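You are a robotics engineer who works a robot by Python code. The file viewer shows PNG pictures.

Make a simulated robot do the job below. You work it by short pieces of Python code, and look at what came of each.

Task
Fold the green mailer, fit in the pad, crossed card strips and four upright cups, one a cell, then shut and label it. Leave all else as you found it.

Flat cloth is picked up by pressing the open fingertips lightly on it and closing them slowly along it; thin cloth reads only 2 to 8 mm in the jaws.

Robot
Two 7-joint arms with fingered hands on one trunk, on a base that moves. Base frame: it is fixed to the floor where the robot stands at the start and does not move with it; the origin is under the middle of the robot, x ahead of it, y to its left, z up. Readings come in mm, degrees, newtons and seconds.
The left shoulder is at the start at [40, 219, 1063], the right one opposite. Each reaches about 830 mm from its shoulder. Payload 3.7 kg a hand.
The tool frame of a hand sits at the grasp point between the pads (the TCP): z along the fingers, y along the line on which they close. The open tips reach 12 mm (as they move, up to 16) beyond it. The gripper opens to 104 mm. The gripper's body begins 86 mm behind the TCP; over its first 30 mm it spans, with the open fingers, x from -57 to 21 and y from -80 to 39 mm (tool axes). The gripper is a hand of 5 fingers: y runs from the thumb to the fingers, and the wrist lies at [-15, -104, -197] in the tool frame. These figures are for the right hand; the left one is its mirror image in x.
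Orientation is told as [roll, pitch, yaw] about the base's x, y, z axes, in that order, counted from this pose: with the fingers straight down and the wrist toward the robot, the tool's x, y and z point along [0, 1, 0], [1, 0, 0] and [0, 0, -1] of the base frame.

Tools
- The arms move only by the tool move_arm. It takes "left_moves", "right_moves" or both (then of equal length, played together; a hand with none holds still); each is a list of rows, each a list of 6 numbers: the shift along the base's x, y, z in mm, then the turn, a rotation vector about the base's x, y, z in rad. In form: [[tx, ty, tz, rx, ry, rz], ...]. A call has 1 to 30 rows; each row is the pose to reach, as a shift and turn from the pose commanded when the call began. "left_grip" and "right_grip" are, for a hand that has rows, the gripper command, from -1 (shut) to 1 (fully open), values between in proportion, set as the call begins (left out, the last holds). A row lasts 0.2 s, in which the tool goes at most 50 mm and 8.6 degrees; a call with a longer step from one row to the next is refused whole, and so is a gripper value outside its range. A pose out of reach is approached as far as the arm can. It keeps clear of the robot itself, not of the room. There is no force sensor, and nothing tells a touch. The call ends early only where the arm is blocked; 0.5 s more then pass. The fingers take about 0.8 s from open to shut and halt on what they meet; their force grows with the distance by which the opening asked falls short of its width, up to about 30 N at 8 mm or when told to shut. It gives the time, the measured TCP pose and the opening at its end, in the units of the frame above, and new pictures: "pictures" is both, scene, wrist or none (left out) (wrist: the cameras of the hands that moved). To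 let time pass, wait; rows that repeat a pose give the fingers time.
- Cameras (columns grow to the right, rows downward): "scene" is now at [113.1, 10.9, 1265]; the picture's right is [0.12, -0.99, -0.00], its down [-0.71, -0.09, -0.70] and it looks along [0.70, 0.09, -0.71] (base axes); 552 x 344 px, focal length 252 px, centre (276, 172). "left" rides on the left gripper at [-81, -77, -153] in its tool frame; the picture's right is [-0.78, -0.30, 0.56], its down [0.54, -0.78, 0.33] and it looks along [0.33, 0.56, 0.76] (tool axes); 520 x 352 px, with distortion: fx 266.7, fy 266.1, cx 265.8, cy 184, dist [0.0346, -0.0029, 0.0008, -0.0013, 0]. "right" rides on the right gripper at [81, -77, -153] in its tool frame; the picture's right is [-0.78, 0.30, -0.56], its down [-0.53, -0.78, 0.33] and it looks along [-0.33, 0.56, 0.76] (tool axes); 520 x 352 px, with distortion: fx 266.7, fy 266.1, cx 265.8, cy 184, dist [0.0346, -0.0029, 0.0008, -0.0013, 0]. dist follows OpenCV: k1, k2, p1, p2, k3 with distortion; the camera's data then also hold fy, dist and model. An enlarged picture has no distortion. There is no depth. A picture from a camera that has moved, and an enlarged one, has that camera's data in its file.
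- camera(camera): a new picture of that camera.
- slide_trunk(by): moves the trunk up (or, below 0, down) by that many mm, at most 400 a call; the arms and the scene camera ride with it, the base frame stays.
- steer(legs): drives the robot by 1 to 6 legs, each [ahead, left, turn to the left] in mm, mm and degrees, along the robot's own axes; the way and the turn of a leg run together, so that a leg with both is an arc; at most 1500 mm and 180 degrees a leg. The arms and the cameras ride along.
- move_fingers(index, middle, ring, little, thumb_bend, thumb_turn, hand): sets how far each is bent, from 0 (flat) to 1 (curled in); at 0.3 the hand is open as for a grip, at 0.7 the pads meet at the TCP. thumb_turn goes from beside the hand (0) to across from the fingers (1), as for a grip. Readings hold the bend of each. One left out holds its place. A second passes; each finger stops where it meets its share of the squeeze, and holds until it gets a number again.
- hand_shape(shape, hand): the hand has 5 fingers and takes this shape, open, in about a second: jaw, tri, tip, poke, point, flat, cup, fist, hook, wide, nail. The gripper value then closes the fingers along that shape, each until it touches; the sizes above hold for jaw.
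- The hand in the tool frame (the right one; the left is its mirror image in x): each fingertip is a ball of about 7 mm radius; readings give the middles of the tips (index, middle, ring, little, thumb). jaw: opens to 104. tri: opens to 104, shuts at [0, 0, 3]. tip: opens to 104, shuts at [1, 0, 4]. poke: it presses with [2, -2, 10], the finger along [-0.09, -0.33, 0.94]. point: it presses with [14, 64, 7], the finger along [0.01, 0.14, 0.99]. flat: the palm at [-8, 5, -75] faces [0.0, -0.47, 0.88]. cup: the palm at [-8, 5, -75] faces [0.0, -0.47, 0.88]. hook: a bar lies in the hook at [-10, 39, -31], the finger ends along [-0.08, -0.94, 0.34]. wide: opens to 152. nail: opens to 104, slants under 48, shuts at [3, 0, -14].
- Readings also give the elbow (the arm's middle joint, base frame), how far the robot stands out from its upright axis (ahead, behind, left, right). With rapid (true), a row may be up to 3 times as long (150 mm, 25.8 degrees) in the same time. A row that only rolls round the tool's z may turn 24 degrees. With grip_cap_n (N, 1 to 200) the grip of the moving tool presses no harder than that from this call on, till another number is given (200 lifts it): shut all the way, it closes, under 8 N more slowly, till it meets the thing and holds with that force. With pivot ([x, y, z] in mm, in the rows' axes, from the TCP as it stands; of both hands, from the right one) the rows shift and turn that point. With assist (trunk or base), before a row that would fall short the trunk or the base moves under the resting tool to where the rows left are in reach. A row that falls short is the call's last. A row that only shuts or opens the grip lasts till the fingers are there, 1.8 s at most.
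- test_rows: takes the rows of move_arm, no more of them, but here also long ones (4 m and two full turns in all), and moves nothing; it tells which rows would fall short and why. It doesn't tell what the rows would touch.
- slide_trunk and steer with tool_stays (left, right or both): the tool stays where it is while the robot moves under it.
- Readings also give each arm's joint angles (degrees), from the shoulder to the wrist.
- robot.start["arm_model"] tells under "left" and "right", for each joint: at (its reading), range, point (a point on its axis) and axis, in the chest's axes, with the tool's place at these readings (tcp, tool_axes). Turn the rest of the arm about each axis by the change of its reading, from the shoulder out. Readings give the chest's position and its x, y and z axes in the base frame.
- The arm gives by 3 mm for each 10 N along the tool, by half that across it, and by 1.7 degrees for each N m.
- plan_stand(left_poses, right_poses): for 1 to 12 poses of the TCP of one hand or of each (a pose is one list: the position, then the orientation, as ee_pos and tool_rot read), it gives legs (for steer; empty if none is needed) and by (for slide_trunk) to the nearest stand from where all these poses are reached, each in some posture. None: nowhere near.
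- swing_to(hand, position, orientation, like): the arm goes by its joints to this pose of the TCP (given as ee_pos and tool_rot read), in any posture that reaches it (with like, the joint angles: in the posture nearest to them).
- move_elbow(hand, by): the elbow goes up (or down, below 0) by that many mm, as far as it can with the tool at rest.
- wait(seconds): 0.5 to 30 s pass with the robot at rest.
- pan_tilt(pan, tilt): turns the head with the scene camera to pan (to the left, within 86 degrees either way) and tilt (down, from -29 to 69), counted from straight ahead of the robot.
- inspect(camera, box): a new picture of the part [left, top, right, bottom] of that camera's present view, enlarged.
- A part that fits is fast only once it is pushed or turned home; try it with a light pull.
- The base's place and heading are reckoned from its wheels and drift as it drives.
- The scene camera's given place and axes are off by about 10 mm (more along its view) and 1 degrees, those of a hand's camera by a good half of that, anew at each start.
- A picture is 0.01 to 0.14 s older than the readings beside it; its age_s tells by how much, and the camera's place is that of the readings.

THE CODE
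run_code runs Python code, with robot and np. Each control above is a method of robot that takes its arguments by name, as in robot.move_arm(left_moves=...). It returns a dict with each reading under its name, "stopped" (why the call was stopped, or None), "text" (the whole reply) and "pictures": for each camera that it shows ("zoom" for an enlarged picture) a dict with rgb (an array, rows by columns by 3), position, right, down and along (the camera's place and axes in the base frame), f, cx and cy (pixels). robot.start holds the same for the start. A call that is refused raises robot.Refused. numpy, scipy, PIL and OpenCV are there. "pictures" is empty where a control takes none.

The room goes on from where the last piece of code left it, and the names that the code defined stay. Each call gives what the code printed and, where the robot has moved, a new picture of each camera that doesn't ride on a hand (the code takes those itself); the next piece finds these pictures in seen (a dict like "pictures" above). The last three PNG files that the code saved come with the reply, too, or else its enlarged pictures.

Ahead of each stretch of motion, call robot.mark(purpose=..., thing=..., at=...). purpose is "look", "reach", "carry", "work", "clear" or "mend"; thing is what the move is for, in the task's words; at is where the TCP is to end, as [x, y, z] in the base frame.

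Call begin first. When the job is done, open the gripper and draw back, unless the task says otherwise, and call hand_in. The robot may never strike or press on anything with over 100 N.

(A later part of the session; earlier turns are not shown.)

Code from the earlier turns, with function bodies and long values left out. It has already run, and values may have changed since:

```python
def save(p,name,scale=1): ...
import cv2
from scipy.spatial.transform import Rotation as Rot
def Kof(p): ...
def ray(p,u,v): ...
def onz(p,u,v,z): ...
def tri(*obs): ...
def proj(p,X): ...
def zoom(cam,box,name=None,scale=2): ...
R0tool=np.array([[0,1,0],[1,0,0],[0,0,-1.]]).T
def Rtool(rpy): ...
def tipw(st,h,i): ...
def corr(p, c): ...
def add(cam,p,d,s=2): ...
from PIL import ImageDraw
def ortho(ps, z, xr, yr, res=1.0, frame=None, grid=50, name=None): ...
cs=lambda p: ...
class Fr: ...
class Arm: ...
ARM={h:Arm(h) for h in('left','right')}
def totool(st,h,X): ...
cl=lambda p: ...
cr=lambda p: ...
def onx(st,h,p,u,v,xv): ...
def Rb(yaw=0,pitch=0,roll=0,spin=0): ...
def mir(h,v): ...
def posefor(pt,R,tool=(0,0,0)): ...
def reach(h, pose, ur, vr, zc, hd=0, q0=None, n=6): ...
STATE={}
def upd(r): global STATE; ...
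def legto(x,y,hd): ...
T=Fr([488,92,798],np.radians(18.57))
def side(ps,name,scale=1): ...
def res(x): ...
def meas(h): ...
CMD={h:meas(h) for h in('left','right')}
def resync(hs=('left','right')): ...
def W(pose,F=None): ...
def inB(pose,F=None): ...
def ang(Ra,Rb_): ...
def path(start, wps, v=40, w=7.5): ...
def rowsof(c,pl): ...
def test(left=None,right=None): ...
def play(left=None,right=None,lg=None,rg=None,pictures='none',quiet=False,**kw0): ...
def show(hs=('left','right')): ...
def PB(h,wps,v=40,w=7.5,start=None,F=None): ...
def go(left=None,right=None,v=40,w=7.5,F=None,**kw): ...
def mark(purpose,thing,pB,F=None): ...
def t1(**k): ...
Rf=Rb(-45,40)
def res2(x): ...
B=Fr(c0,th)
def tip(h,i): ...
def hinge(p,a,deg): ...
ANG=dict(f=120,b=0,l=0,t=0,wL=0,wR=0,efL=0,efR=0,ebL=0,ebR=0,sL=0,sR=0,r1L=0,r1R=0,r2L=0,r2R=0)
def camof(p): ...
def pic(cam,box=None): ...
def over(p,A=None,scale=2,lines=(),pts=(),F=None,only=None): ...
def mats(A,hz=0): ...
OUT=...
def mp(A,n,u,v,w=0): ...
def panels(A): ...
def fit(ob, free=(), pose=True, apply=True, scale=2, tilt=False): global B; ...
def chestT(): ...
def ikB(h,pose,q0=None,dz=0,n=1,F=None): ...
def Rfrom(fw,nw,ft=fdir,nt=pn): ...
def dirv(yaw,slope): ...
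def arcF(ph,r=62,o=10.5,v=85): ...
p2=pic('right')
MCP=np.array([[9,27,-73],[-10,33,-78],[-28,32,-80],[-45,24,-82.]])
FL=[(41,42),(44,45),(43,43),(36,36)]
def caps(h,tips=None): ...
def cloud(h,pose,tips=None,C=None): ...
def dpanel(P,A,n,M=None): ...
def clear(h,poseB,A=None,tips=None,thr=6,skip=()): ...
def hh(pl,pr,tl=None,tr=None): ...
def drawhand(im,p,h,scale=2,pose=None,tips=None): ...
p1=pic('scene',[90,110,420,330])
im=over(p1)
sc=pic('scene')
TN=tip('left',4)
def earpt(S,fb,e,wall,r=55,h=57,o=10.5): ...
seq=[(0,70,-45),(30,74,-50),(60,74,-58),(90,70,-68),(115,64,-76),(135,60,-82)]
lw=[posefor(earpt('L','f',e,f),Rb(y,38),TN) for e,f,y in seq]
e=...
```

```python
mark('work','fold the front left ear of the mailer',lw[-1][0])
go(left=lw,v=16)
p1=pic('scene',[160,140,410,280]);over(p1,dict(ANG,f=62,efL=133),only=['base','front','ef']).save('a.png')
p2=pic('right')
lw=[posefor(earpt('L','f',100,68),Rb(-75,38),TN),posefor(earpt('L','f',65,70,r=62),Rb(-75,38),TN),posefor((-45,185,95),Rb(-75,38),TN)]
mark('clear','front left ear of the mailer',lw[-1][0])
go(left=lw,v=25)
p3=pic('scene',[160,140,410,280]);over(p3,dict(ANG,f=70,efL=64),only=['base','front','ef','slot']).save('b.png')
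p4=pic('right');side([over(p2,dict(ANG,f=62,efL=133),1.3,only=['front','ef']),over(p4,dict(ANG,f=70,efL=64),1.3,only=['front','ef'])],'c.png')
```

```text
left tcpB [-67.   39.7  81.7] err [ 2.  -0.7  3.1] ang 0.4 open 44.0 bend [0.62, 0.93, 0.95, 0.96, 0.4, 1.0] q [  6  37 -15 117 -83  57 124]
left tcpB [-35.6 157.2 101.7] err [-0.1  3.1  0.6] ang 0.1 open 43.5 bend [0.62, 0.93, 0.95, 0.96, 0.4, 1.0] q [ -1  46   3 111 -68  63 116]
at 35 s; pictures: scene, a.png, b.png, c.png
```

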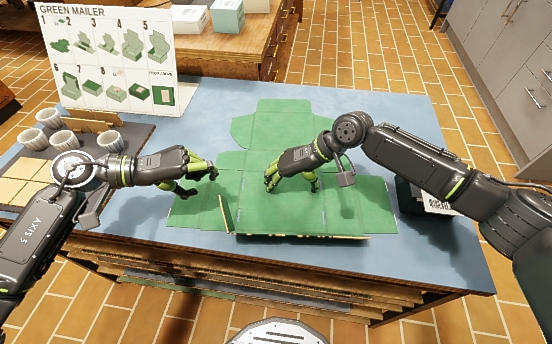

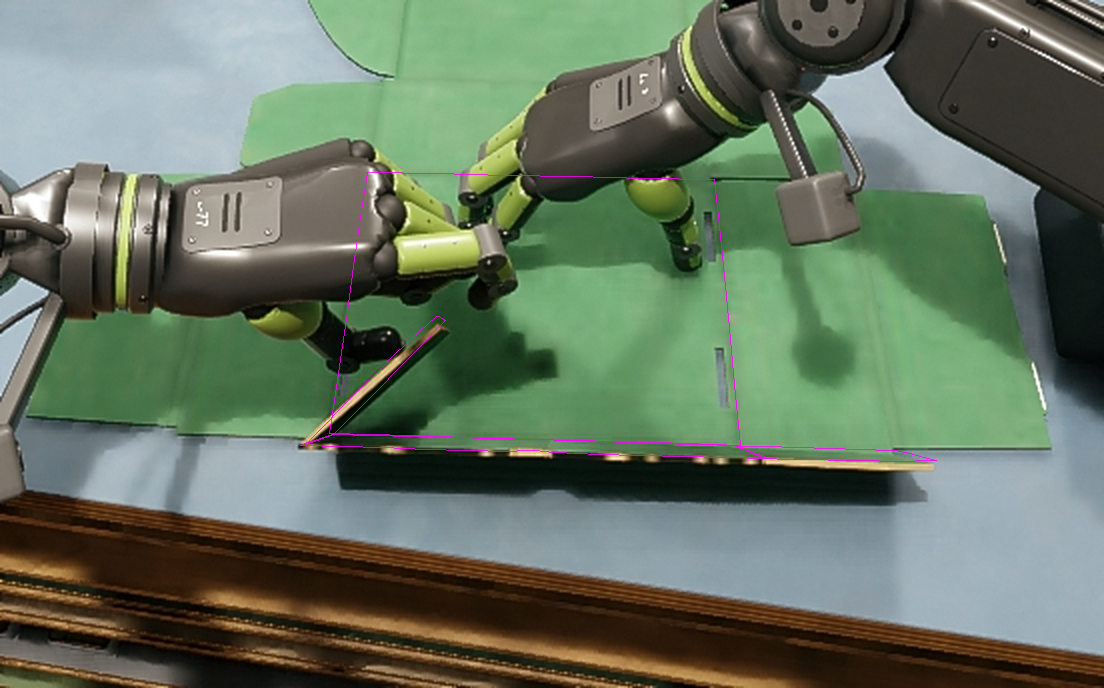

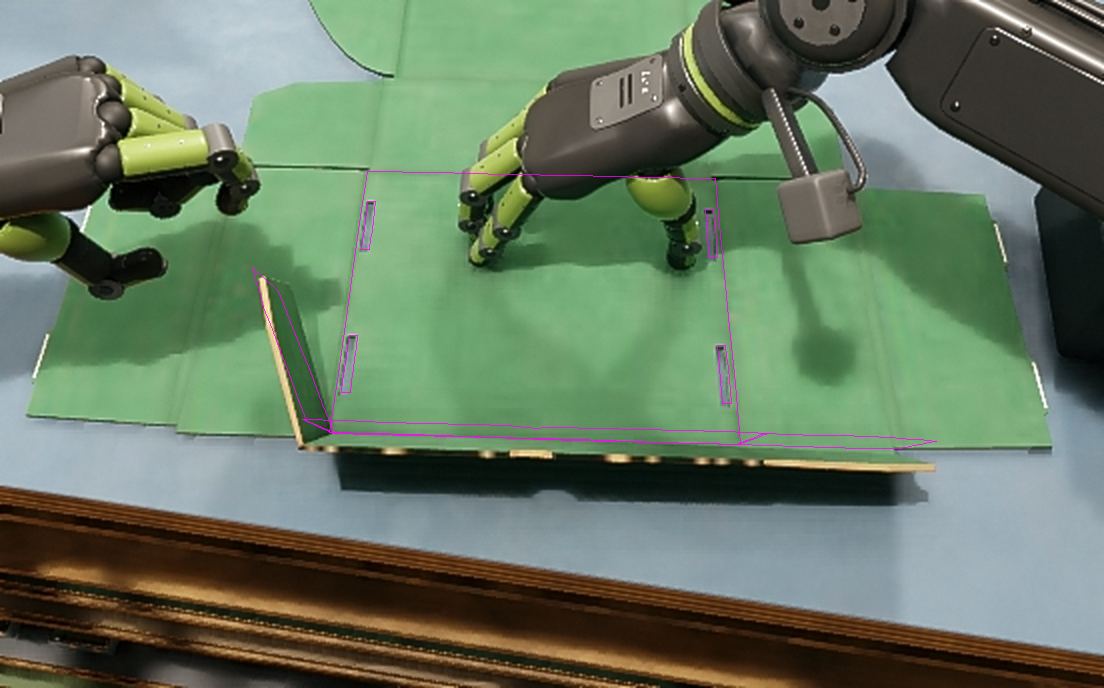

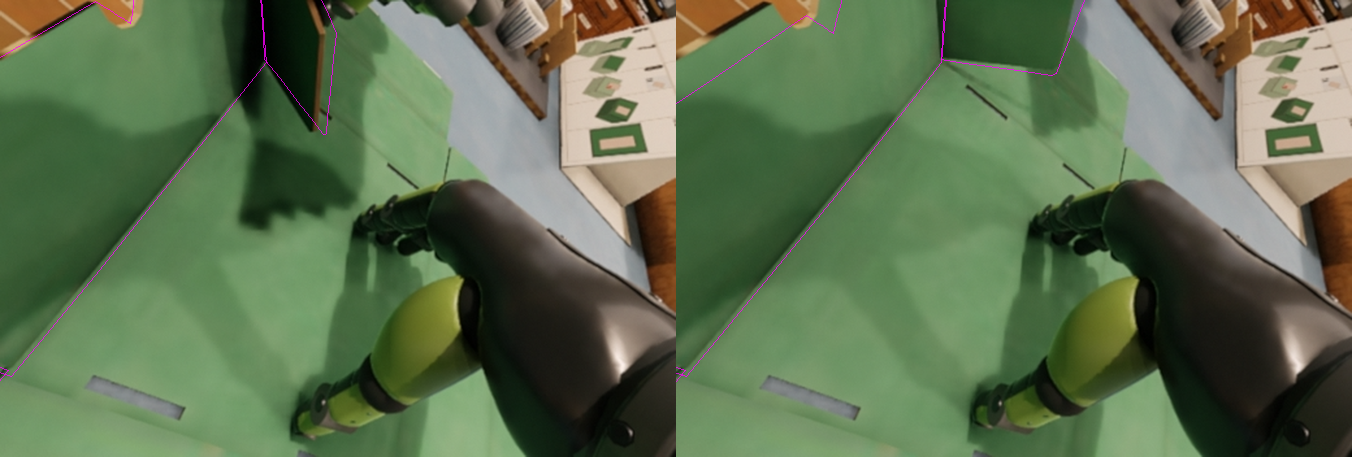

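```python
ANG.update(f=62,efL=64)
fit([(p3,'base',(88.4,105.3),(368,169)),(p3,'base',(88.4,-105.3),(709,178)),(p3,'inL',(-80,267.7),(27,415)),(p3,'inR',(-80,-267.7),(1051,448)),(p3,'base',(-46,-101.1),(722,378)),(p3,'base',(-46,101.1),(349,365)),
 (p3,'front',(-164.3,10.5),(509,450)),(p3,'front',(-164.3,-10.5),(553,451)),(p3,'efR',(-146,-186),(934,464)),(p3,'efL',(-146,186),(265,276))],['f','efL'])
mark('reach','back wall of the mailer',(140,230,60))
upd(robot.move_fingers(index=.12,middle=.12,ring=.12,little=.12,thumb_bend=.1,thumb_turn=0.05,hand='left'))
print(STATE['left_fingertips'],STATE['left_bend']);show()
p1=pic('scene',[40,110,260,250]);im=over(p1);im.save('a.png');drawhand(im,p1,'left').save('b.png')
```

```text
shift [-1.6  1.1] turn -0.18 {'f': np.float64(62.9), 'efL': np.float64(71.4)} res [0.3 1.5 1.1 1.1 0.4 1.  1.1 0.8 0.9 1.2]
[[-6.7, 50.4, -5.4], [10.0, 12.8, -17.7], [26.5, 4.8, -25.4], [37.9, 1.5, -37.5], [-14.7, -66.8, -2.9]] [0.4, 0.75, 0.78, 0.8, 0.19, 0.96]
left tcpB [-34.4 155.7 101.4] err [0.1 2.8 0.3] ang 0.1 open 102.4 bend [0.4, 0.75, 0.78, 0.8, 0.19, 0.96] q [ -1  46   3 111 -68  63 116]
right tcpB [ 25.7 -26.   10. ] err [1.  2.7 3. ] ang 0.9 open 93.1 bend [0.3, 0.3, 0.3, 0.3, 0.38, 0.97] q [ 62  21 -75  81  90 -61 -45]
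at 37 s; pictures: scene, a.png, b.png
```

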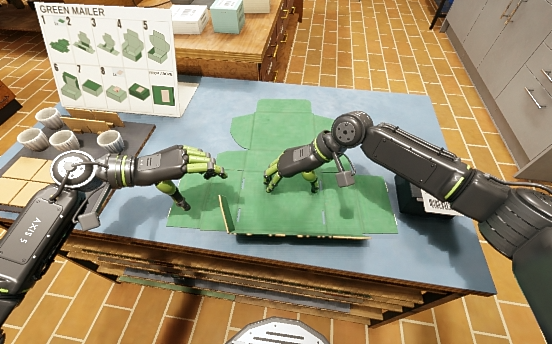

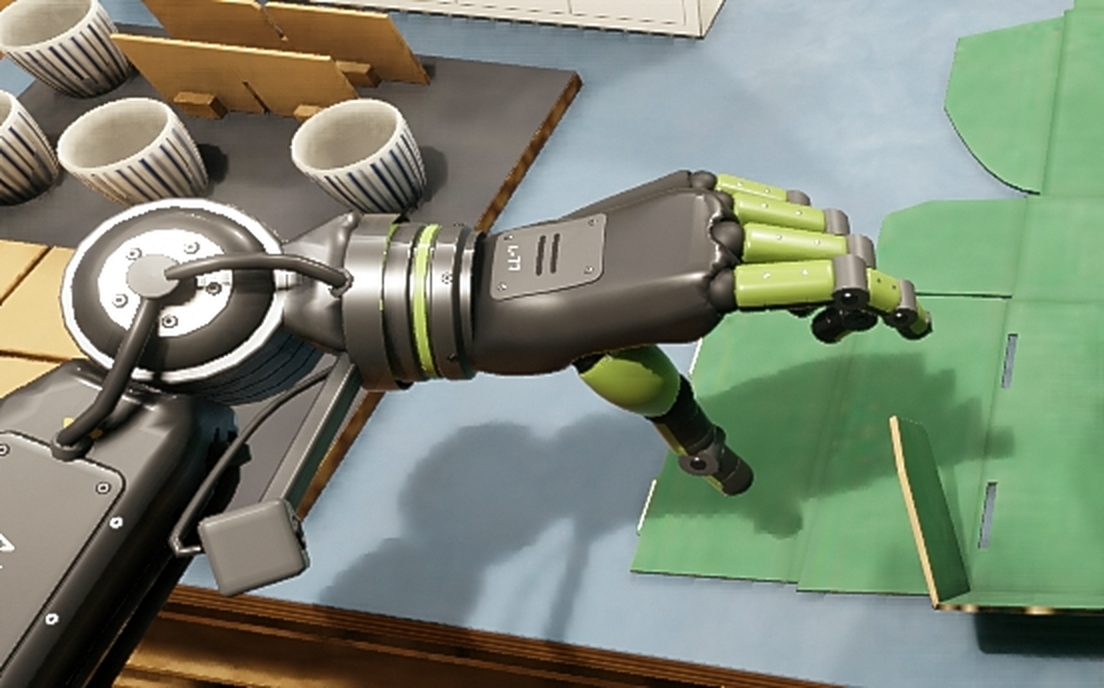

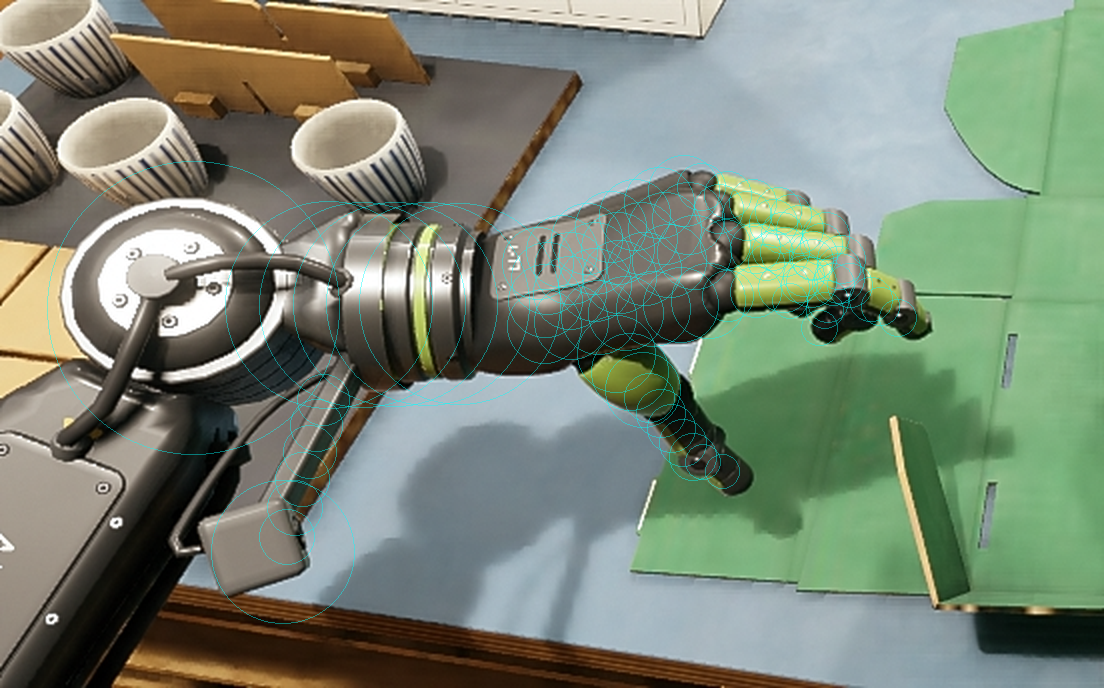

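```python
r=upd(robot.wait(seconds=1.0));print(STATE['left_fingertips'],STATE['left_bend'],r['stopped'],STATE['left_shape'],STATE['clock'])
```

```text
[[-9.3, 83.4, -11.2], [10.9, 78.1, -1.5], [30.5, 68.5, -6.8], [45.5, 51.4, -20.4], [-99.1, -51.9, -57.4]] [0.12, 0.19, 0.24, 0.38, 0.26, 0.21] None fingers 38.7
at 39 s; pictures: scene
```

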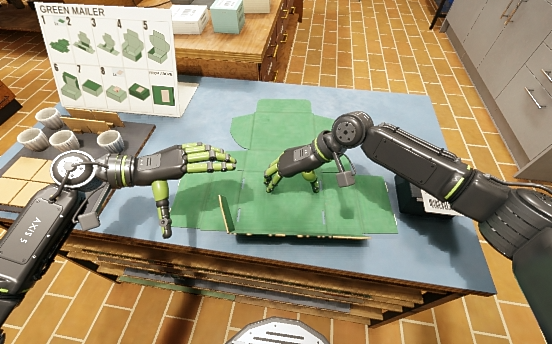

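```python
tl=np.array([[-9.3,83.4,-11.2],[10.9,90,-11.5],[31,87,-17],[49,73,-30],[-105,-45,-70]])
fT=np.array([0,57,65.]);fT/=np.linalg.norm(fT);nT=np.array([0,-fT[2],fT[1]])
def backpose(ph,r,v,slope,rad,off=10.5,tipT=None):
    a=np.radians(ph);er=np.array([np.cos(a),0,np.sin(a)]);en=np.array([-np.sin(a),0,np.cos(a)])
    s,q=np.radians([slope,rad]);f=np.cos(s)*(np.cos(q)*np.array([0,-1,0])+np.sin(q)*er)-np.sin(s)*en
    return posefor(np.array([86.3,v,0])+r*er-off*en,Rfrom(f,en,fT,nT),tl[1] if tipT is None else tipT)
key=[(0,42,215,22,10,-30),(0,45,200,22,10,-6.5),(0,58,95,22,10,-6.5),(25,58,90,22,0,10.5),(55,60,85,12,-10,10.5),(90,62,80,-5,-20,10.5),(125,62,80,-10,-20,10.5),(160,62,80,-15,-10,10.5)]
holdF=((-92,45,6),Rb(10,-3))
for dz in (0,-70):
    q=None
    print('hold',*[np.round(t) for t in ikB('right',holdF,dz=dz)])
    q=np.array([27,40,-12,58,-53,80,-95.])
    for k in key:
        ps=backpose(*k);q,e=ikB('left',ps,q,dz=dz)
        print(k,np.round(q),round(e),'wrist',(ps[0]+ps[1]@[15,-104,-197]).round(),clear('left',ps,dict(ANG,b=k[0],f=78),tl,thr=3) if dz==0 else hh(ps,holdF,tl))
print(clear('right',holdF,dict(ANG,f=75)))
```

```text
hold [ 46.   7. -80. 113.  15. -99.  72.] 0.0
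(0, 42, 215, 22, 10, -30) [ 38.  43. -21.  54. -61.  86. -90.] 0 wrist [ 83. 450. 152.] []
(0, 45, 200, 22, 10, -6.5) [ 38.  40. -22.  52. -63.  84. -93.] 0 wrist [ 86. 435. 129.] ['table-t1 2', 'table-t2 3']
(0, 58, 95, 22, 10, -6.5) [ 37.  33. -26.  61. -67.  72. -85.] 0 wrist [ 99. 330. 129.] ['back-t1 -1', 'back-t2 0', 'ebL-f1 3', 'ebL-f2 2', 'ebL-t1 1', 'ebL-t2 1', 'table-t1 2', 'table-t2 3']
(25, 58, 90, 22, 0, 10.5) [  34.   33.  -23.   65.  -68.   75. -111.] 0 wrist [ 88. 329. 124.] ['back-f0 -5', 'back-f1 -5', 'back-f2 -0', 'back-t0 -8', 'back-t1 -4', 'back-t2 -2', 'back-t3 1', 'lid-f0 2', 'lid-t0 -7', 'wingL-f0 -4', 'wingL-t0 -5', 'ebL-f0 -5', 'ebL-f1 -8', 'ebL-f2 -10', 'ebL-f3 -3', 'ebL-t0 -5', 'ebL-t1 -4', 'ebL-t2 -4', 'ebL-t3 -8', 'table-t2 2', 'table-t3 3']
(55, 60, 85, 12, -10, 10.5) [  34.   32.  -19.   63.  -66.   84. -143.] 0 wrist [ 88. 338. 121.] ['back-f0 -4', 'back-f1 -2', 'back-f2 1', 'back-t0 -5', 'back-t1 -1', 'back-t2 0', 'lid-f0 -6', 'lid-t0 -8', 'wingL-f0 -8', 'wingL-t0 -8', 'ebL-f0 -0', 'ebL-f1 -10', 'ebL-f2 -10', 'ebL-f3 -8', 'ebL-palm -4', 'ebL-t0 1', 'ebL-t1 -1', 'ebL-t2 0', 'ebL-t3 -8']
(90, 62, 80, -5, -20, 10.5) [  34.   21.    0.   66.  -90.  106. -170.] 3 wrist [ 97. 334. 150.] ['back-f0 2', 'back-f1 3', 'back-t0 -2', 'back-t1 0', 'back-t2 2', 'lid-f0 -4', 'lid-t0 -4', 'wingL-f0 -4', 'wingL-t0 -2', 'ebL-f3 2', 'ebL-palm -0', 'ebL-t3 2']
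(125, 62, 80, -10, -20, 10.5) [  10.   39.   -5.  100.  -91.   80. -170.] 89 wrist [ 28. 333. 142.] ['back-f0 3', 'back-t0 -2', 'back-t1 1', 'back-t2 3', 'lid-f0 -2', 'lid-t0 -4', 'wingL-f0 -2', 'wingL-t0 -1']
(160, 62, 80, -15, -10, 10.5) [  87.   49. -142.   81. -155.  -52. -121.] 0 wrist [  8. 341.  89.] ['back-f0 2', 'back-t0 -2', 'back-t1 0', 'lid-f0 -0', 'lid-t0 -3', 'wingL-f0 -0', 'wingL-t0 0']
hold [  57.    5.  -78.  118.   27. -107.   76.] 0.0
(0, 42, 215, 22, 10, -30) [ 40.  47. -20.  63. -60.  85. -80.] 0 wrist [ 83. 450. 152.] t3-t0 198
(0, 45, 200, 22, 10, -6.5) [ 39.  45. -21.  62. -61.  83. -82.] 0 wrist [ 86. 435. 129.] t3-t0 185
(0, 58, 95, 22, 10, -6.5) [ 40.  38. -26.  71. -67.  72. -74.] 0 wrist [ 99. 330. 129.] t3-t0 133
(25, 58, 90, 22, 0, 10.5) [  37.   37.  -22.   74.  -67.   74. -100.] 0 wrist [ 88. 329. 124.] t3-t0 135
(55, 60, 85, 12, -10, 10.5) [  36.   35.  -18.   73.  -65.   83. -132.] 0 wrist [ 88. 338. 121.] t3-t0 138
(90, 62, 80, -5, -20, 10.5) [  40.   35.  -19.   73.  -69.   95. -162.] 0 wrist [ 97. 334. 150.] t0-f1 117
(125, 62, 80, -10, -20, 10.5) [  17.   31.    1.   98.  -85.   94. -170.] 68 wrist [ 28. 333. 142.] t0-f1 70
(160, 62, 80, -15, -10, 10.5) [ 100.   55. -143.   91. -162.  -48. -111.] 0 wrist [  8. 341.  89.] t0-f1 41
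['base-t0 -8', 'base-t1 -8', 'base-t2 -5', 'front-th -1', 'table-t0 -5', 'table-t1 -5', 'table-t2 -2', 'table-t4 4']
at 39 s; pictures: none, as the robot has not moved
```

```python
key=[(0,45,200,22,10,-6.5),(0,56,95,22,8,-6.5),(25,55,90,14,0,10.5),(55,54,85,5,-8,10.5),(90,54,80,-6,-12,10.5),(125,54,80,-10,-12,10.5),(160,54,80,-15,-8,10.5)]
pre=backpose(0,42,215,22,10,-110)
qC,e=ikB('left',pre,np.array([38,35,-10,60,105,-90,90.]));print(qC.round(),e)
q=qC
for k in key:
    ps=backpose(*k);q,e=ikB('left',ps,q);print(k,np.round(q),round(e))
def fkB(h,q):
    c,A=chestT();p,R=ARM[h].fk(q);return inB((c+A@p,A@R))
def simswing(h,q1,tips=None,n=9):
    q0=np.array(STATE[h+'_joint angles'])
    for s in np.linspace(0,1,n):
        ps=fkB(h,q0+(q1-q0)*s);P,Rr,N=cloud(h,ps,tips);print(round(s,2),ps[0].round(),'lo',(P-Rr[:,None]).min(0).round(),'hi',(P+Rr[:,None]).max(0).round(),clear(h,ps,ANG,tips,thr=20))
simswing('left',qC,tl)
sc=pic('scene');print('cup',B.inv(onz(sc,110,136,870)),'tray',B.inv(onz(sc,156,125,808)),B.inv(onz(sc,93,222,808)),'sheet',B.inv(onz(sc,180,117,800)))
```

```text
[ 39.  41.  -7.  64. 109. -92. 105.] 0.276689368514064
(0, 45, 200, 22, 10, -6.5) [ 36.  35.  -9.  52. 106. -90.  89.] 0
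(0, 56, 95, 22, 8, -6.5) [ 36.  27. -14.  59. 101. -81.  96.] 0
(25, 55, 90, 14, 0, 10.5) [ 35.  25.  -9.  52. 107. -88.  62.] 0
(55, 54, 85, 5, -8, 10.5) [ 37.  24.  -9.  49. 107. -98.  30.] 0
(90, 54, 80, -6, -12, 10.5) [  35.   25.   -9.   55.  104. -102.   -1.] 0
(125, 54, 80, -10, -12, 10.5) [ 24.  27.  -6.  71. 100. -95. -29.] 0
(160, 54, 80, -15, -8, 10.5) [ 17.  27.  -3.  76.  95. -89. -65.] 0
0.0 [-35. 156. 103.] lo [-183.   90.  123.] hi [ 30. 410. 246.] []
0.12 [ 43. 167. 198.] lo [-140.  138.  142.] hi [110. 423. 287.] []
0.25 [122. 231. 262.] lo [-88. 218. 144.] hi [186. 436. 346.] []
0.38 [189. 315. 270.] lo [-60. 291. 147.] hi [248. 448. 342.] []
0.5 [233. 375. 227.] lo [-40. 356. 152.] hi [285. 469. 336.] []
0.62 [249. 383. 165.] lo [-21. 367.  83.] hi [293. 472. 311.] []
0.75 [235. 342. 126.] lo [ -2. 362.  31.] hi [273. 490. 278.] []
0.88 [195. 279. 138.] lo [ 15. 276.  38.] hi [250. 493. 276.] []
1.0 [136. 235. 199.] lo [ 30. 207. 103.] hi [232. 503. 285.] []
cup [141.77 462.16  67.62] tray [255.49 399.41   5.62] [-78.38 438.08   5.62] sheet [304.5  339.09  -2.38]
at 41 s; pictures: none, as the robot has not moved
```

```python
tl=np.array([[-5.8,58.7,3.3],[10.8,59.2,3.8],[27.9,60.1,0.1],[43.5,57,-18.5],[-105,-45,-70]])
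fT=np.array([0,np.sin(np.radians(22)),np.cos(np.radians(22))]);nT=np.array([0,-fT[2],fT[1]])
def env(h,ps,tips=None):
    P,Rr,N=cloud(h,ps,tips);m=P[:,1]+Rr>400;a=(P[m,2]-Rr[m]).min() if m.any() else 999
    m=P[:,1]+Rr>320;b=(P[m,0]+Rr[m]).max() if m.any() else -999
    return a,b,(P[:,2]-Rr).min()
def swingenv(h,q1,tips=None):
    q0=np.array(STATE[h+'_joint angles']);E=np.array([env(h,fkB(h,q0+(q1-q0)*s),tips) for s in np.linspace(0,1,21)])
    return E[:,0].min().round(),E[:,1].max().round(),E[:,2].min().round()
for r_,v_,hh_,rad in [(42,200,110,10),(20,190,110,15),(0,180,130,20),(0,180,170,20),(-30,180,150,25)]:
    pre=backpose(0,r_,v_,22,rad,-hh_)
    for q3 in(-10,-40):
        qC,e=ikB('left',pre,np.array([38,35,q3,60,105,-90,90.]));print((r_,v_,hh_,rad),qC.round(),round(e),swingenv('left',qC,tl))
key=[(0,46,200,22,4,-6.5),(0,54,103,22,4,-6.5),(25,55,98,10,0,10.5),(55,56,90,-6,-6,10.5),(90,56,82,-15,-10,10.5),(125,56,80,-18,-10,10.5),(160,56,80,-20,-8,10.5)]
q=qC
for k in key:
    ps=backpose(*k);q,e=ikB('left',ps,q);print(k,np.round(q),round(e),np.round(env('left',ps,tl)),clear('left',ps,dict(ANG,b=k[0],f=78),tl,thr=-1))
```

```text
(42, 200, 110, 10) [ 43.  43. -16.  73.  96. -90. 114.] 0 (np.float64(124.0), np.float64(298.0), np.float64(62.0))
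(42, 200, 110, 10) [ 47.  50. -30.  73. 106. -83. 113.] 0 (np.float64(142.0), np.float64(300.0), np.float64(62.0))
(20, 190, 110, 15) [ 34.  46. -13.  86.  96. -84. 123.] 0 (np.float64(142.0), np.float64(274.0), np.float64(79.0))
(20, 190, 110, 15) [ 39.  55. -27.  86. 106. -74. 121.] 0 (np.float64(142.0), np.float64(274.0), np.float64(81.0))
(0, 180, 130, 20) [ 29.  50. -10.  98.  95. -79. 134.] 0 (np.float64(142.0), np.float64(252.0), np.float64(111.0))
(0, 180, 130, 20) [ 35.  60. -25.  98. 105. -68. 132.] 0 (np.float64(142.0), np.float64(219.0), np.float64(113.0))
(0, 180, 170, 20) [ 34.  51. -10.  99.  96. -82. 139.] 0 (np.float64(142.0), np.float64(255.0), np.float64(123.0))
(0, 180, 170, 20) [ 40.  61. -25.  99. 106. -71. 137.] 0 (np.float64(142.0), np.float64(223.0), np.float64(123.0))
(-30, 180, 150, 25) [ 21.  55.  -4. 110.  94. -75. 145.] 0 (np.float64(142.0), np.float64(211.0), np.float64(123.0))
(-30, 180, 150, 25) [ 28.  68. -21. 110. 105. -60. 142.] 0 (np.float64(142.0), np.float64(155.0), np.float64(123.0))
(0, 46, 200, 22, 4, -6.5) [ 46.  41. -33.  53. 104. -85.  92.] 0 [105. 239.  -2.] []
(0, 54, 103, 22, 4, -6.5) [ 46.  34. -37.  61.  99. -77. 102.] 0 [999. 174.  -2.] ['back-t1 -1', 'back-t2 -2', 'ebL-t2 -2']
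(25, 55, 98, 10, 0, 10.5) [ 35.  34. -26.  64. 108. -70.  70.] 0 [999. 139. -10.] ['ebL-f0 -9', 'ebL-f1 -10', 'ebL-f2 -10', 'ebL-f3 -10', 'ebL-palm -10', 'ebL-t0 -3', 'table-f3 -5', 'table-t3 -7']
(55, 56, 90, -6, -6, 10.5) [ 36.  29. -20.  52. 115. -83.  29.] 0 [999. 151.   2.] []
(90, 56, 82, -15, -10, 10.5) [ 33.  29. -17.  59. 114. -86.  -2.] 0 [999. 139.  20.] []
(125, 56, 80, -18, -10, 10.5) [ 22.  30. -11.  72. 112. -82. -33.] 0 [999.  95.  28.] []
(160, 56, 80, -20, -8, 10.5) [ 15.  27.  -6.  74. 110. -81. -71.] 0 [999.  64.   0.] []
at 41 s; pictures: none, as the robot has not moved
```

```python
def rpy(R): return [float(a) for a in Rot.from_matrix(R@R0tool.T).as_euler('xyz',degrees=True)]
def swing(h,poseB,like=None,F=None):
    p,R=W(poseB,F);kw={} if like is None else dict(like=[float(a) for a in like])
    r=upd(robot.swing_to(hand=h,position=[float(a) for a in p],orientation=rpy(R),**kw))
    CMD[h]=(p,R)
    if r['stopped']: print('STOPPED',r['stopped']);resync([h])
    show([h]);return r
pre=backpose(0,0,180,22,20,-130)
mark('reach','back wall of the mailer',pre[0])
upd(robot.move_fingers(index=.3,middle=.3,ring=.3,little=.3,hand='left'))
swing('left',pre,[35,60,-25,98,105,-68,132])
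print(STATE['left_fingertips'])
p1=pic('scene');im=over(p1);drawhand(im,p1,'left').save('a.png')
```

```text
code42:12: UserWarning: Gimbal lock detected. Setting third angle to zero since it is not possible to uniquely determine all angles.
  swing('left',pre,[35,60,-25,98,105,-68,132])
left tcpB [ 96.  187.3 189.1] err [ 0.9  0.1 -0.1] ang 0.3 open 150.7 bend [0.33, 0.3, 0.3, 0.3, 0.11, 0.05] q [ 34  60 -24  98 104 -68 133]
[[-6.2, 54.5, 4.2], [11.1, 59.1, 4.1], [28.0, 59.5, 0.0], [43.6, 57.1, -19.6], [-106.9, -46.1, -80.5]]
at 46 s; pictures: scene, a.png
```

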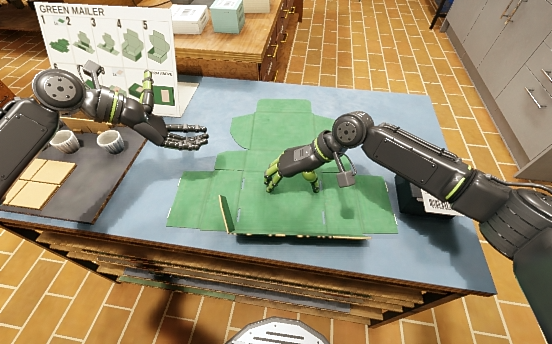

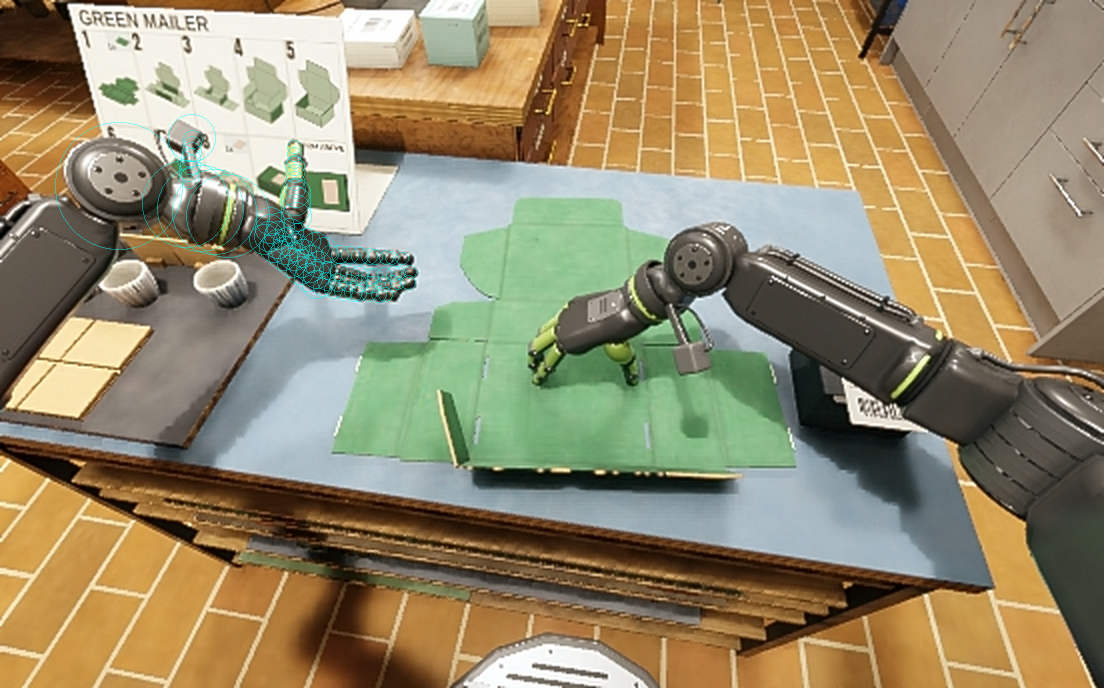

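```python
tl=np.array(STATE['left_fingertips']);tr=np.array([[6.2,58.1,3],[-10.6,59.2,4.1],[-27.9,59.8,.3],[-43.1,57.1,-19.1],[.2,-59.3,2.3]])
Rh=Rb(20,-3)
rp=inB(CMD['right'])
rw=[(rp[0]+[0,0,25],rp[1],25),((0,-10,95),Rb(70,0)),((-85,28,105),Rb(32,0)),((-118,35,75),Rh),((-118,35,30),Rh),((-90,38,18),Rh,20),((-90,38,8),Rh,8)]
pr=PB('right',rw)
for q in pr: 
    q=inB(q);print(q[0].round(),clear('right',q,ANG,tr,thr=4))
lw=[backpose(0,44,205,22,10,-30),backpose(0,46,200,22,8,-9)+(10,)]
pl=PB('left',lw,20);t1(left=pl,right=pr)
```

```text
[ 25. -29.  29.] []
[ 21. -26.  54.] []
[ 12. -18.  81.] []
[  0. -10.  95.] []
[-12.  -5.  98.] []
[-26.   2. 101.] []
[-41.   9. 103.] []
[-57.  16. 104.] []
[-73.  23. 105.] []
[-90.  30. 104.] []
[-112.   34.   89.] []
[-118.   35.   61.] []
[-118.   35.   28.] []
[-98.  37.  21.] ['front-th -1']
[-90.  38.  15.] ['base-t0 2', 'base-t1 0', 'front-th -10', 'table-t1 3']
[-90.  38.   8.] ['base-t0 -6', 'base-t1 -7', 'base-t2 -3', 'front-th -14', 'table-t0 -3', 'table-t1 -4', 'table-t2 -0', 'table-t4 4']
every row is in reach
at 48 s; pictures: scene
```

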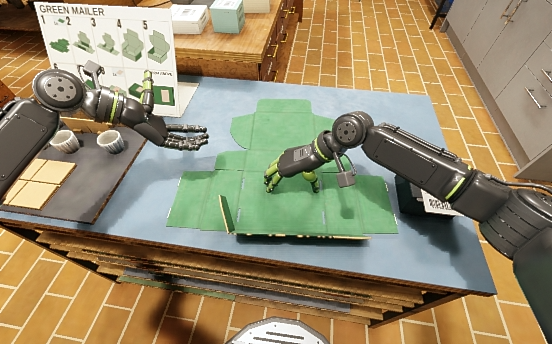

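```python
rw=[(rp[0]+[0,0,25],rp[1],25),((0,-10,95),Rb(70,0)),((-85,28,105),Rb(32,0)),((-112,36,75),Rh),((-106,38,30),Rh),((-101,38,9.5),Rh,10)]
mark('reach','back wall of the mailer',lw[-1][0])
play(left=pl,right=PB('right',rw))
print(STATE['left_fingertips']);print([B.inv(tipw(STATE,'left',i)).round(1) for i in range(5)])
p1=pic('scene',[170,130,260,190]);im=over(p1,ANG,only=['eb','back','wing','side']).save('a.png')
p2=pic('right');over(p2,ANG).save('b.png')
p3=pic('left');over(p3,ANG).save('c.png')
```

```text
left tcpB [143.7 206.   70.6] err [1.  0.4 2.5] ang 0.4 open 151.3 bend [0.32, 0.3, 0.3, 0.3, 0.1, 0.05] q [ 43  43 -30  59 103 -82  98]
right tcpB [-100.    39.6   13.9] err [1.  1.6 4.4] ang 1.5 open 95.5 bend [0.3, 0.32, 0.3, 0.3, 0.35, 0.97] q [ 59  12 -91 118  25 -90  76]
[[-6.6, 55.4, 3.2], [9.8, 58.2, 3.4], [28.0, 59.5, 0.0], [43.6, 57.1, -19.6], [-106.9, -46.1, -80.5]]
[array([150.3, 203.9,  15.2]), array([134.1, 201.4,  12.5]), array([115.6, 202.3,  11.3]), array([ 97.4, 219.5,  13.8]), array([238.8, 300.4, 116.3])]
at 53 s; pictures: scene, a.png, b.png, c.png
```

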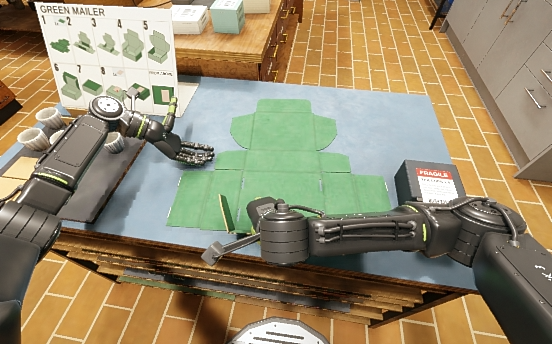

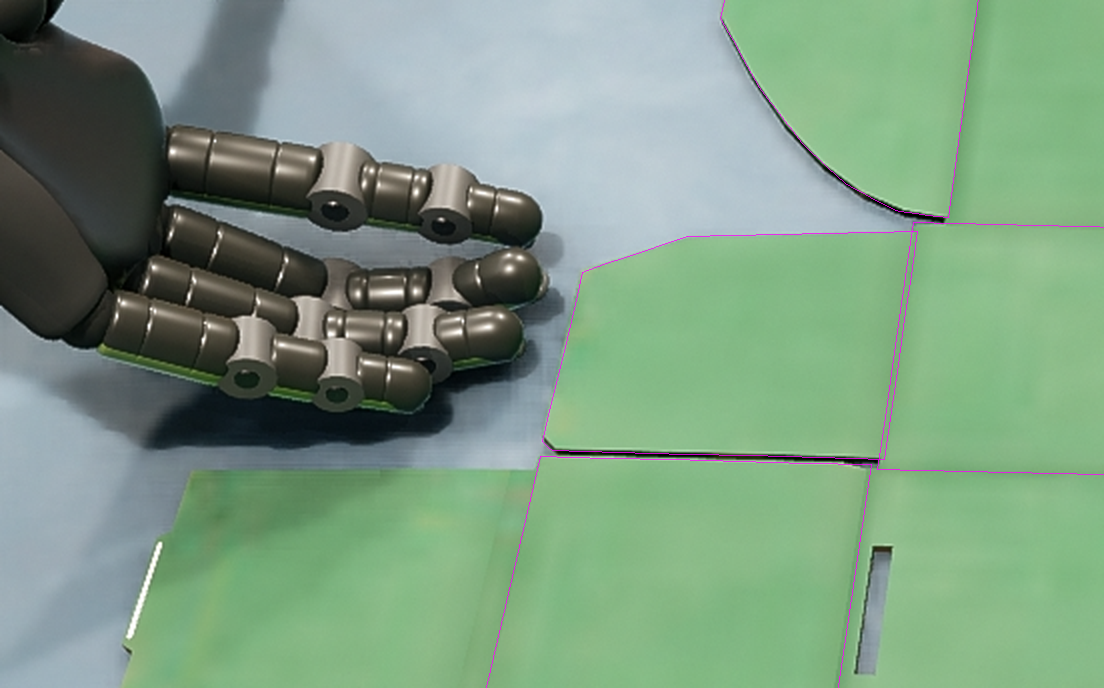

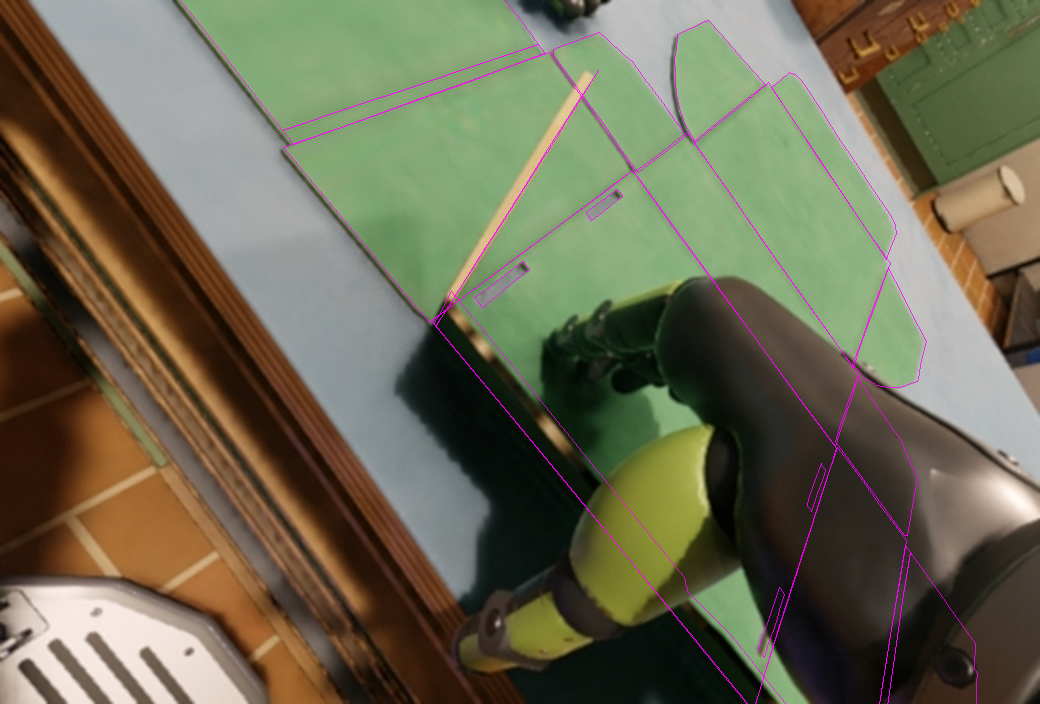

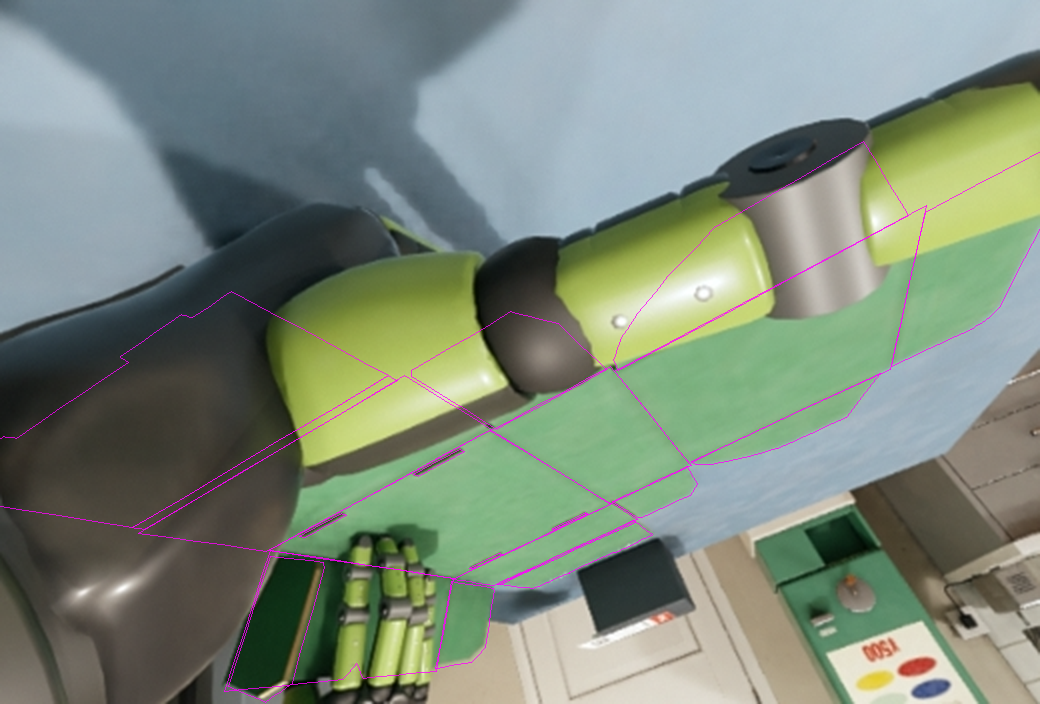

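```python
for n,(u,v),xx in [('mMCP',(178,228),10),('mPIP',(340,288),10),('mDIP',(447,284),10),('mtip',(518,272),10),('mnail',(548,283),10),('iPIP',(336,211),1.5),('iDIP',(444,226),1.5),('itip',(516,214),-6.6),('rDIP',(428,360),35.5),('rtip',(497,331),28)]:
    t=onx(STATE,'left',p1,u/2,v/2,xx);m=inB(meas('left'));print(n,t.round(1),(m[0]+m[1]@t).round(1))
p4=pic('scene',[185,140,225,172]);over(p4).save('a.png')
```

```text
mMCP [ 10.   33.7 -67.1] [124.3 271.2  37.2]
mPIP [ 10.   58.7 -35.7] [128.5 240.1  12.1]
mDIP [ 10.   60.3 -10.2] [132.  214.9  10.4]
mtip [10.  58.   7.4] [134.5 197.4  12.6]
mnail [10.  62.8 13.7] [135.3 191.2   7.8]
iPIP [  1.5  40.8 -32.9] [137.4 238.4  30. ]
iDIP [ 1.5 48.8 -9. ] [140.7 214.8  21.9]
itip [-6.6 54.9  6.7] [150.8 200.4  15.6]
rDIP [ 35.5  58.8 -12.6] [106.4 213.7  12.1]
rtip [28.  58.8  3.2] [116.  199.1  12. ]
at 55 s; pictures: a.png
```

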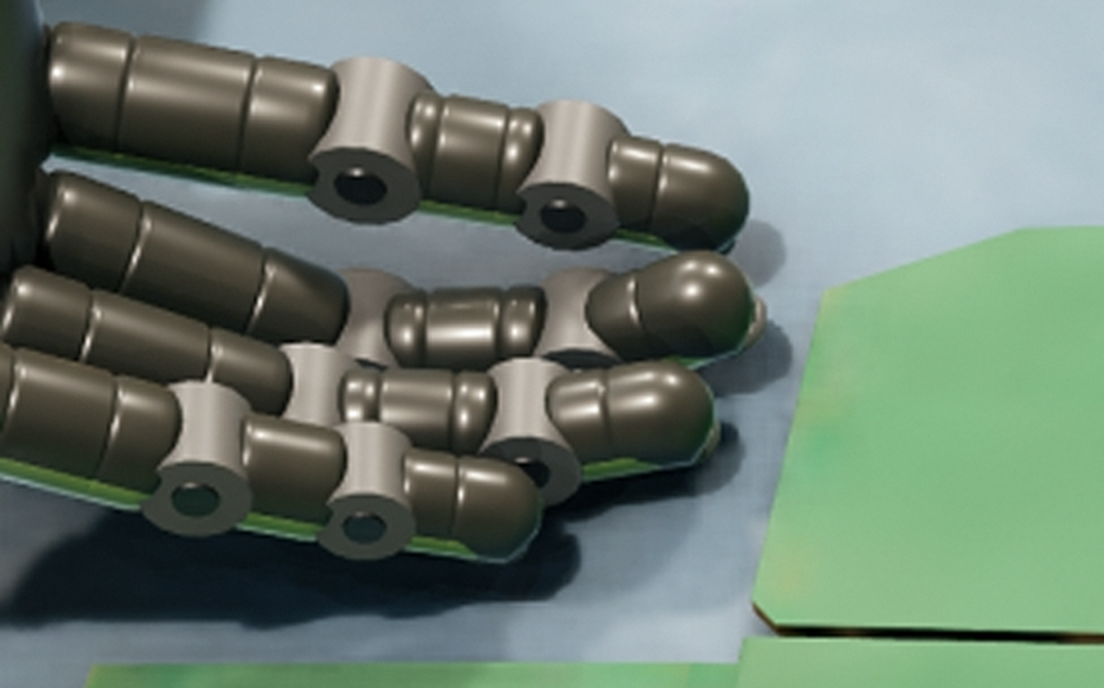

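```python
tl=np.array(STATE['left_fingertips'])
def tipsB(h): return np.array([B.inv(tipw(STATE,h,i)) for i in range(5)]).round(1)
lw=[backpose(0,49,202,42,8,-10),backpose(0,49,200,42,8,-3)+(5,)]
mark('reach','back wall of the mailer',lw[-1][0])
go(left=lw,v=15);print(STATE['left_fingertips']);print(tipsB('left'))
p4=pic('scene',[180,135,240,177]);over(p4).save('a.png')
p2=pic('right',[240,0,340,60]);over(p2).save('b.png')
```

```text
left tcpB [148.5 184.7  60.3] err [ 1.2 -0.2  1.5] ang 0.4 open 151.8 bend [0.31, 0.32, 0.3, 0.3, 0.09, 0.05] q [ 50  44 -42  69  87 -82 114]
[[-6.4, 56.7, 3.1], [10.1, 55.5, 4.1], [28.0, 59.5, 0.0], [43.6, 57.1, -19.6], [-106.9, -46.1, -80.5]]
[[152.4 202.    6. ]
 [136.2 198.4   6.8]
 [117.8 201.2   4.6]
 [100.  216.5  13.7]
 [246.6 258.3 131. ]]
at 57 s; pictures: scene, a.png, b.png
```

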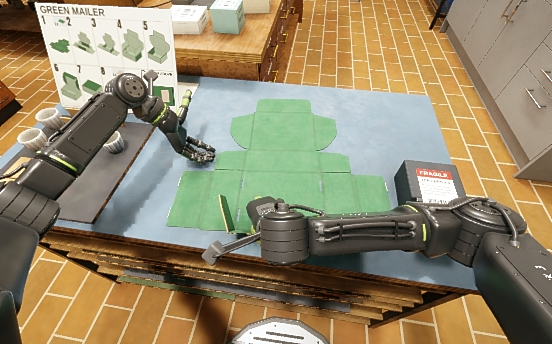

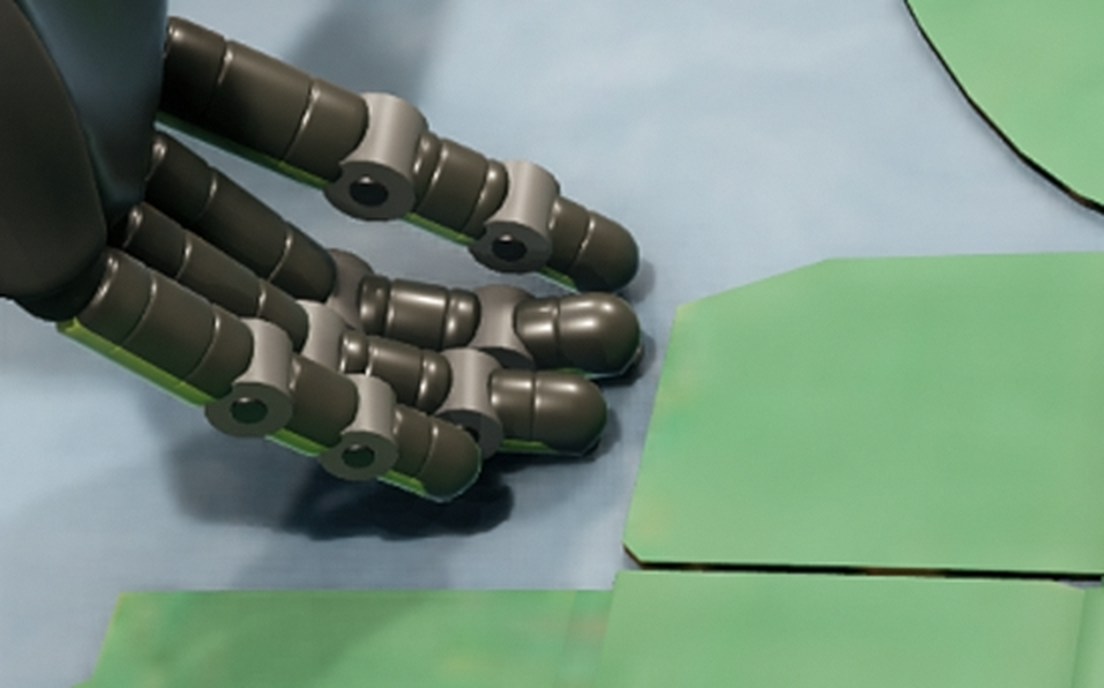

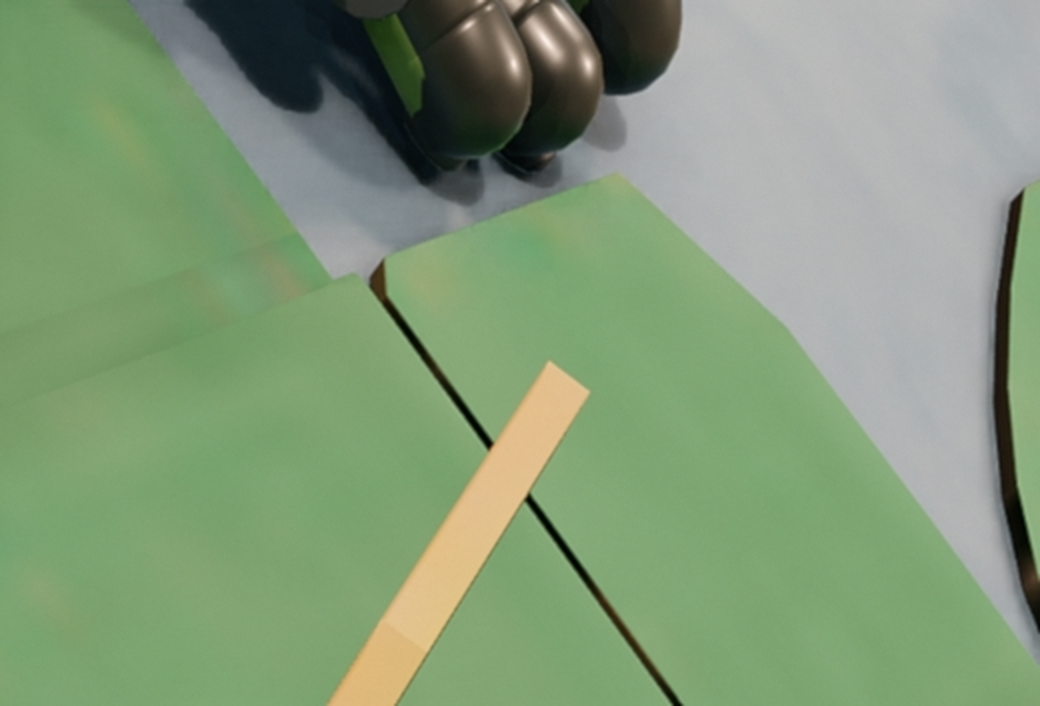

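```python
lw=[backpose(0,49,184,42,8,-2.5)]
mark('work','get under the back wall of the mailer',lw[-1][0])
go(left=lw,v=6);print(STATE['left_fingertips']);print(tipsB('left'))
p4=pic('scene',[180,135,240,177]);over(p4,ANG,only=['eb','slot']).save('a.png')
p2=pic('right',[240,0,340,60]);over(p2,ANG,only=['eb','slot']).save('b.png')
```

```text
left tcpB [148.5 173.9  61.7] err [1.1 5.1 3.4] ang 1.2 open 151.8 bend [0.31, 0.3, 0.3, 0.3, 0.09, 0.05] q [ 51  42 -42  70  86 -82 117]
[[-6.4, 56.7, 3.1], [10.1, 59.1, 4.8], [28.0, 59.5, 0.0], [43.6, 57.1, -19.6], [-106.9, -46.1, -80.5]]
[[152.4 192.2   7.7]
 [136.2 189.2   4.9]
 [117.8 191.3   6.2]
 [100.  206.4  15.5]
 [246.2 246.4 133.9]]
at 59 s; pictures: scene, a.png, b.png
```

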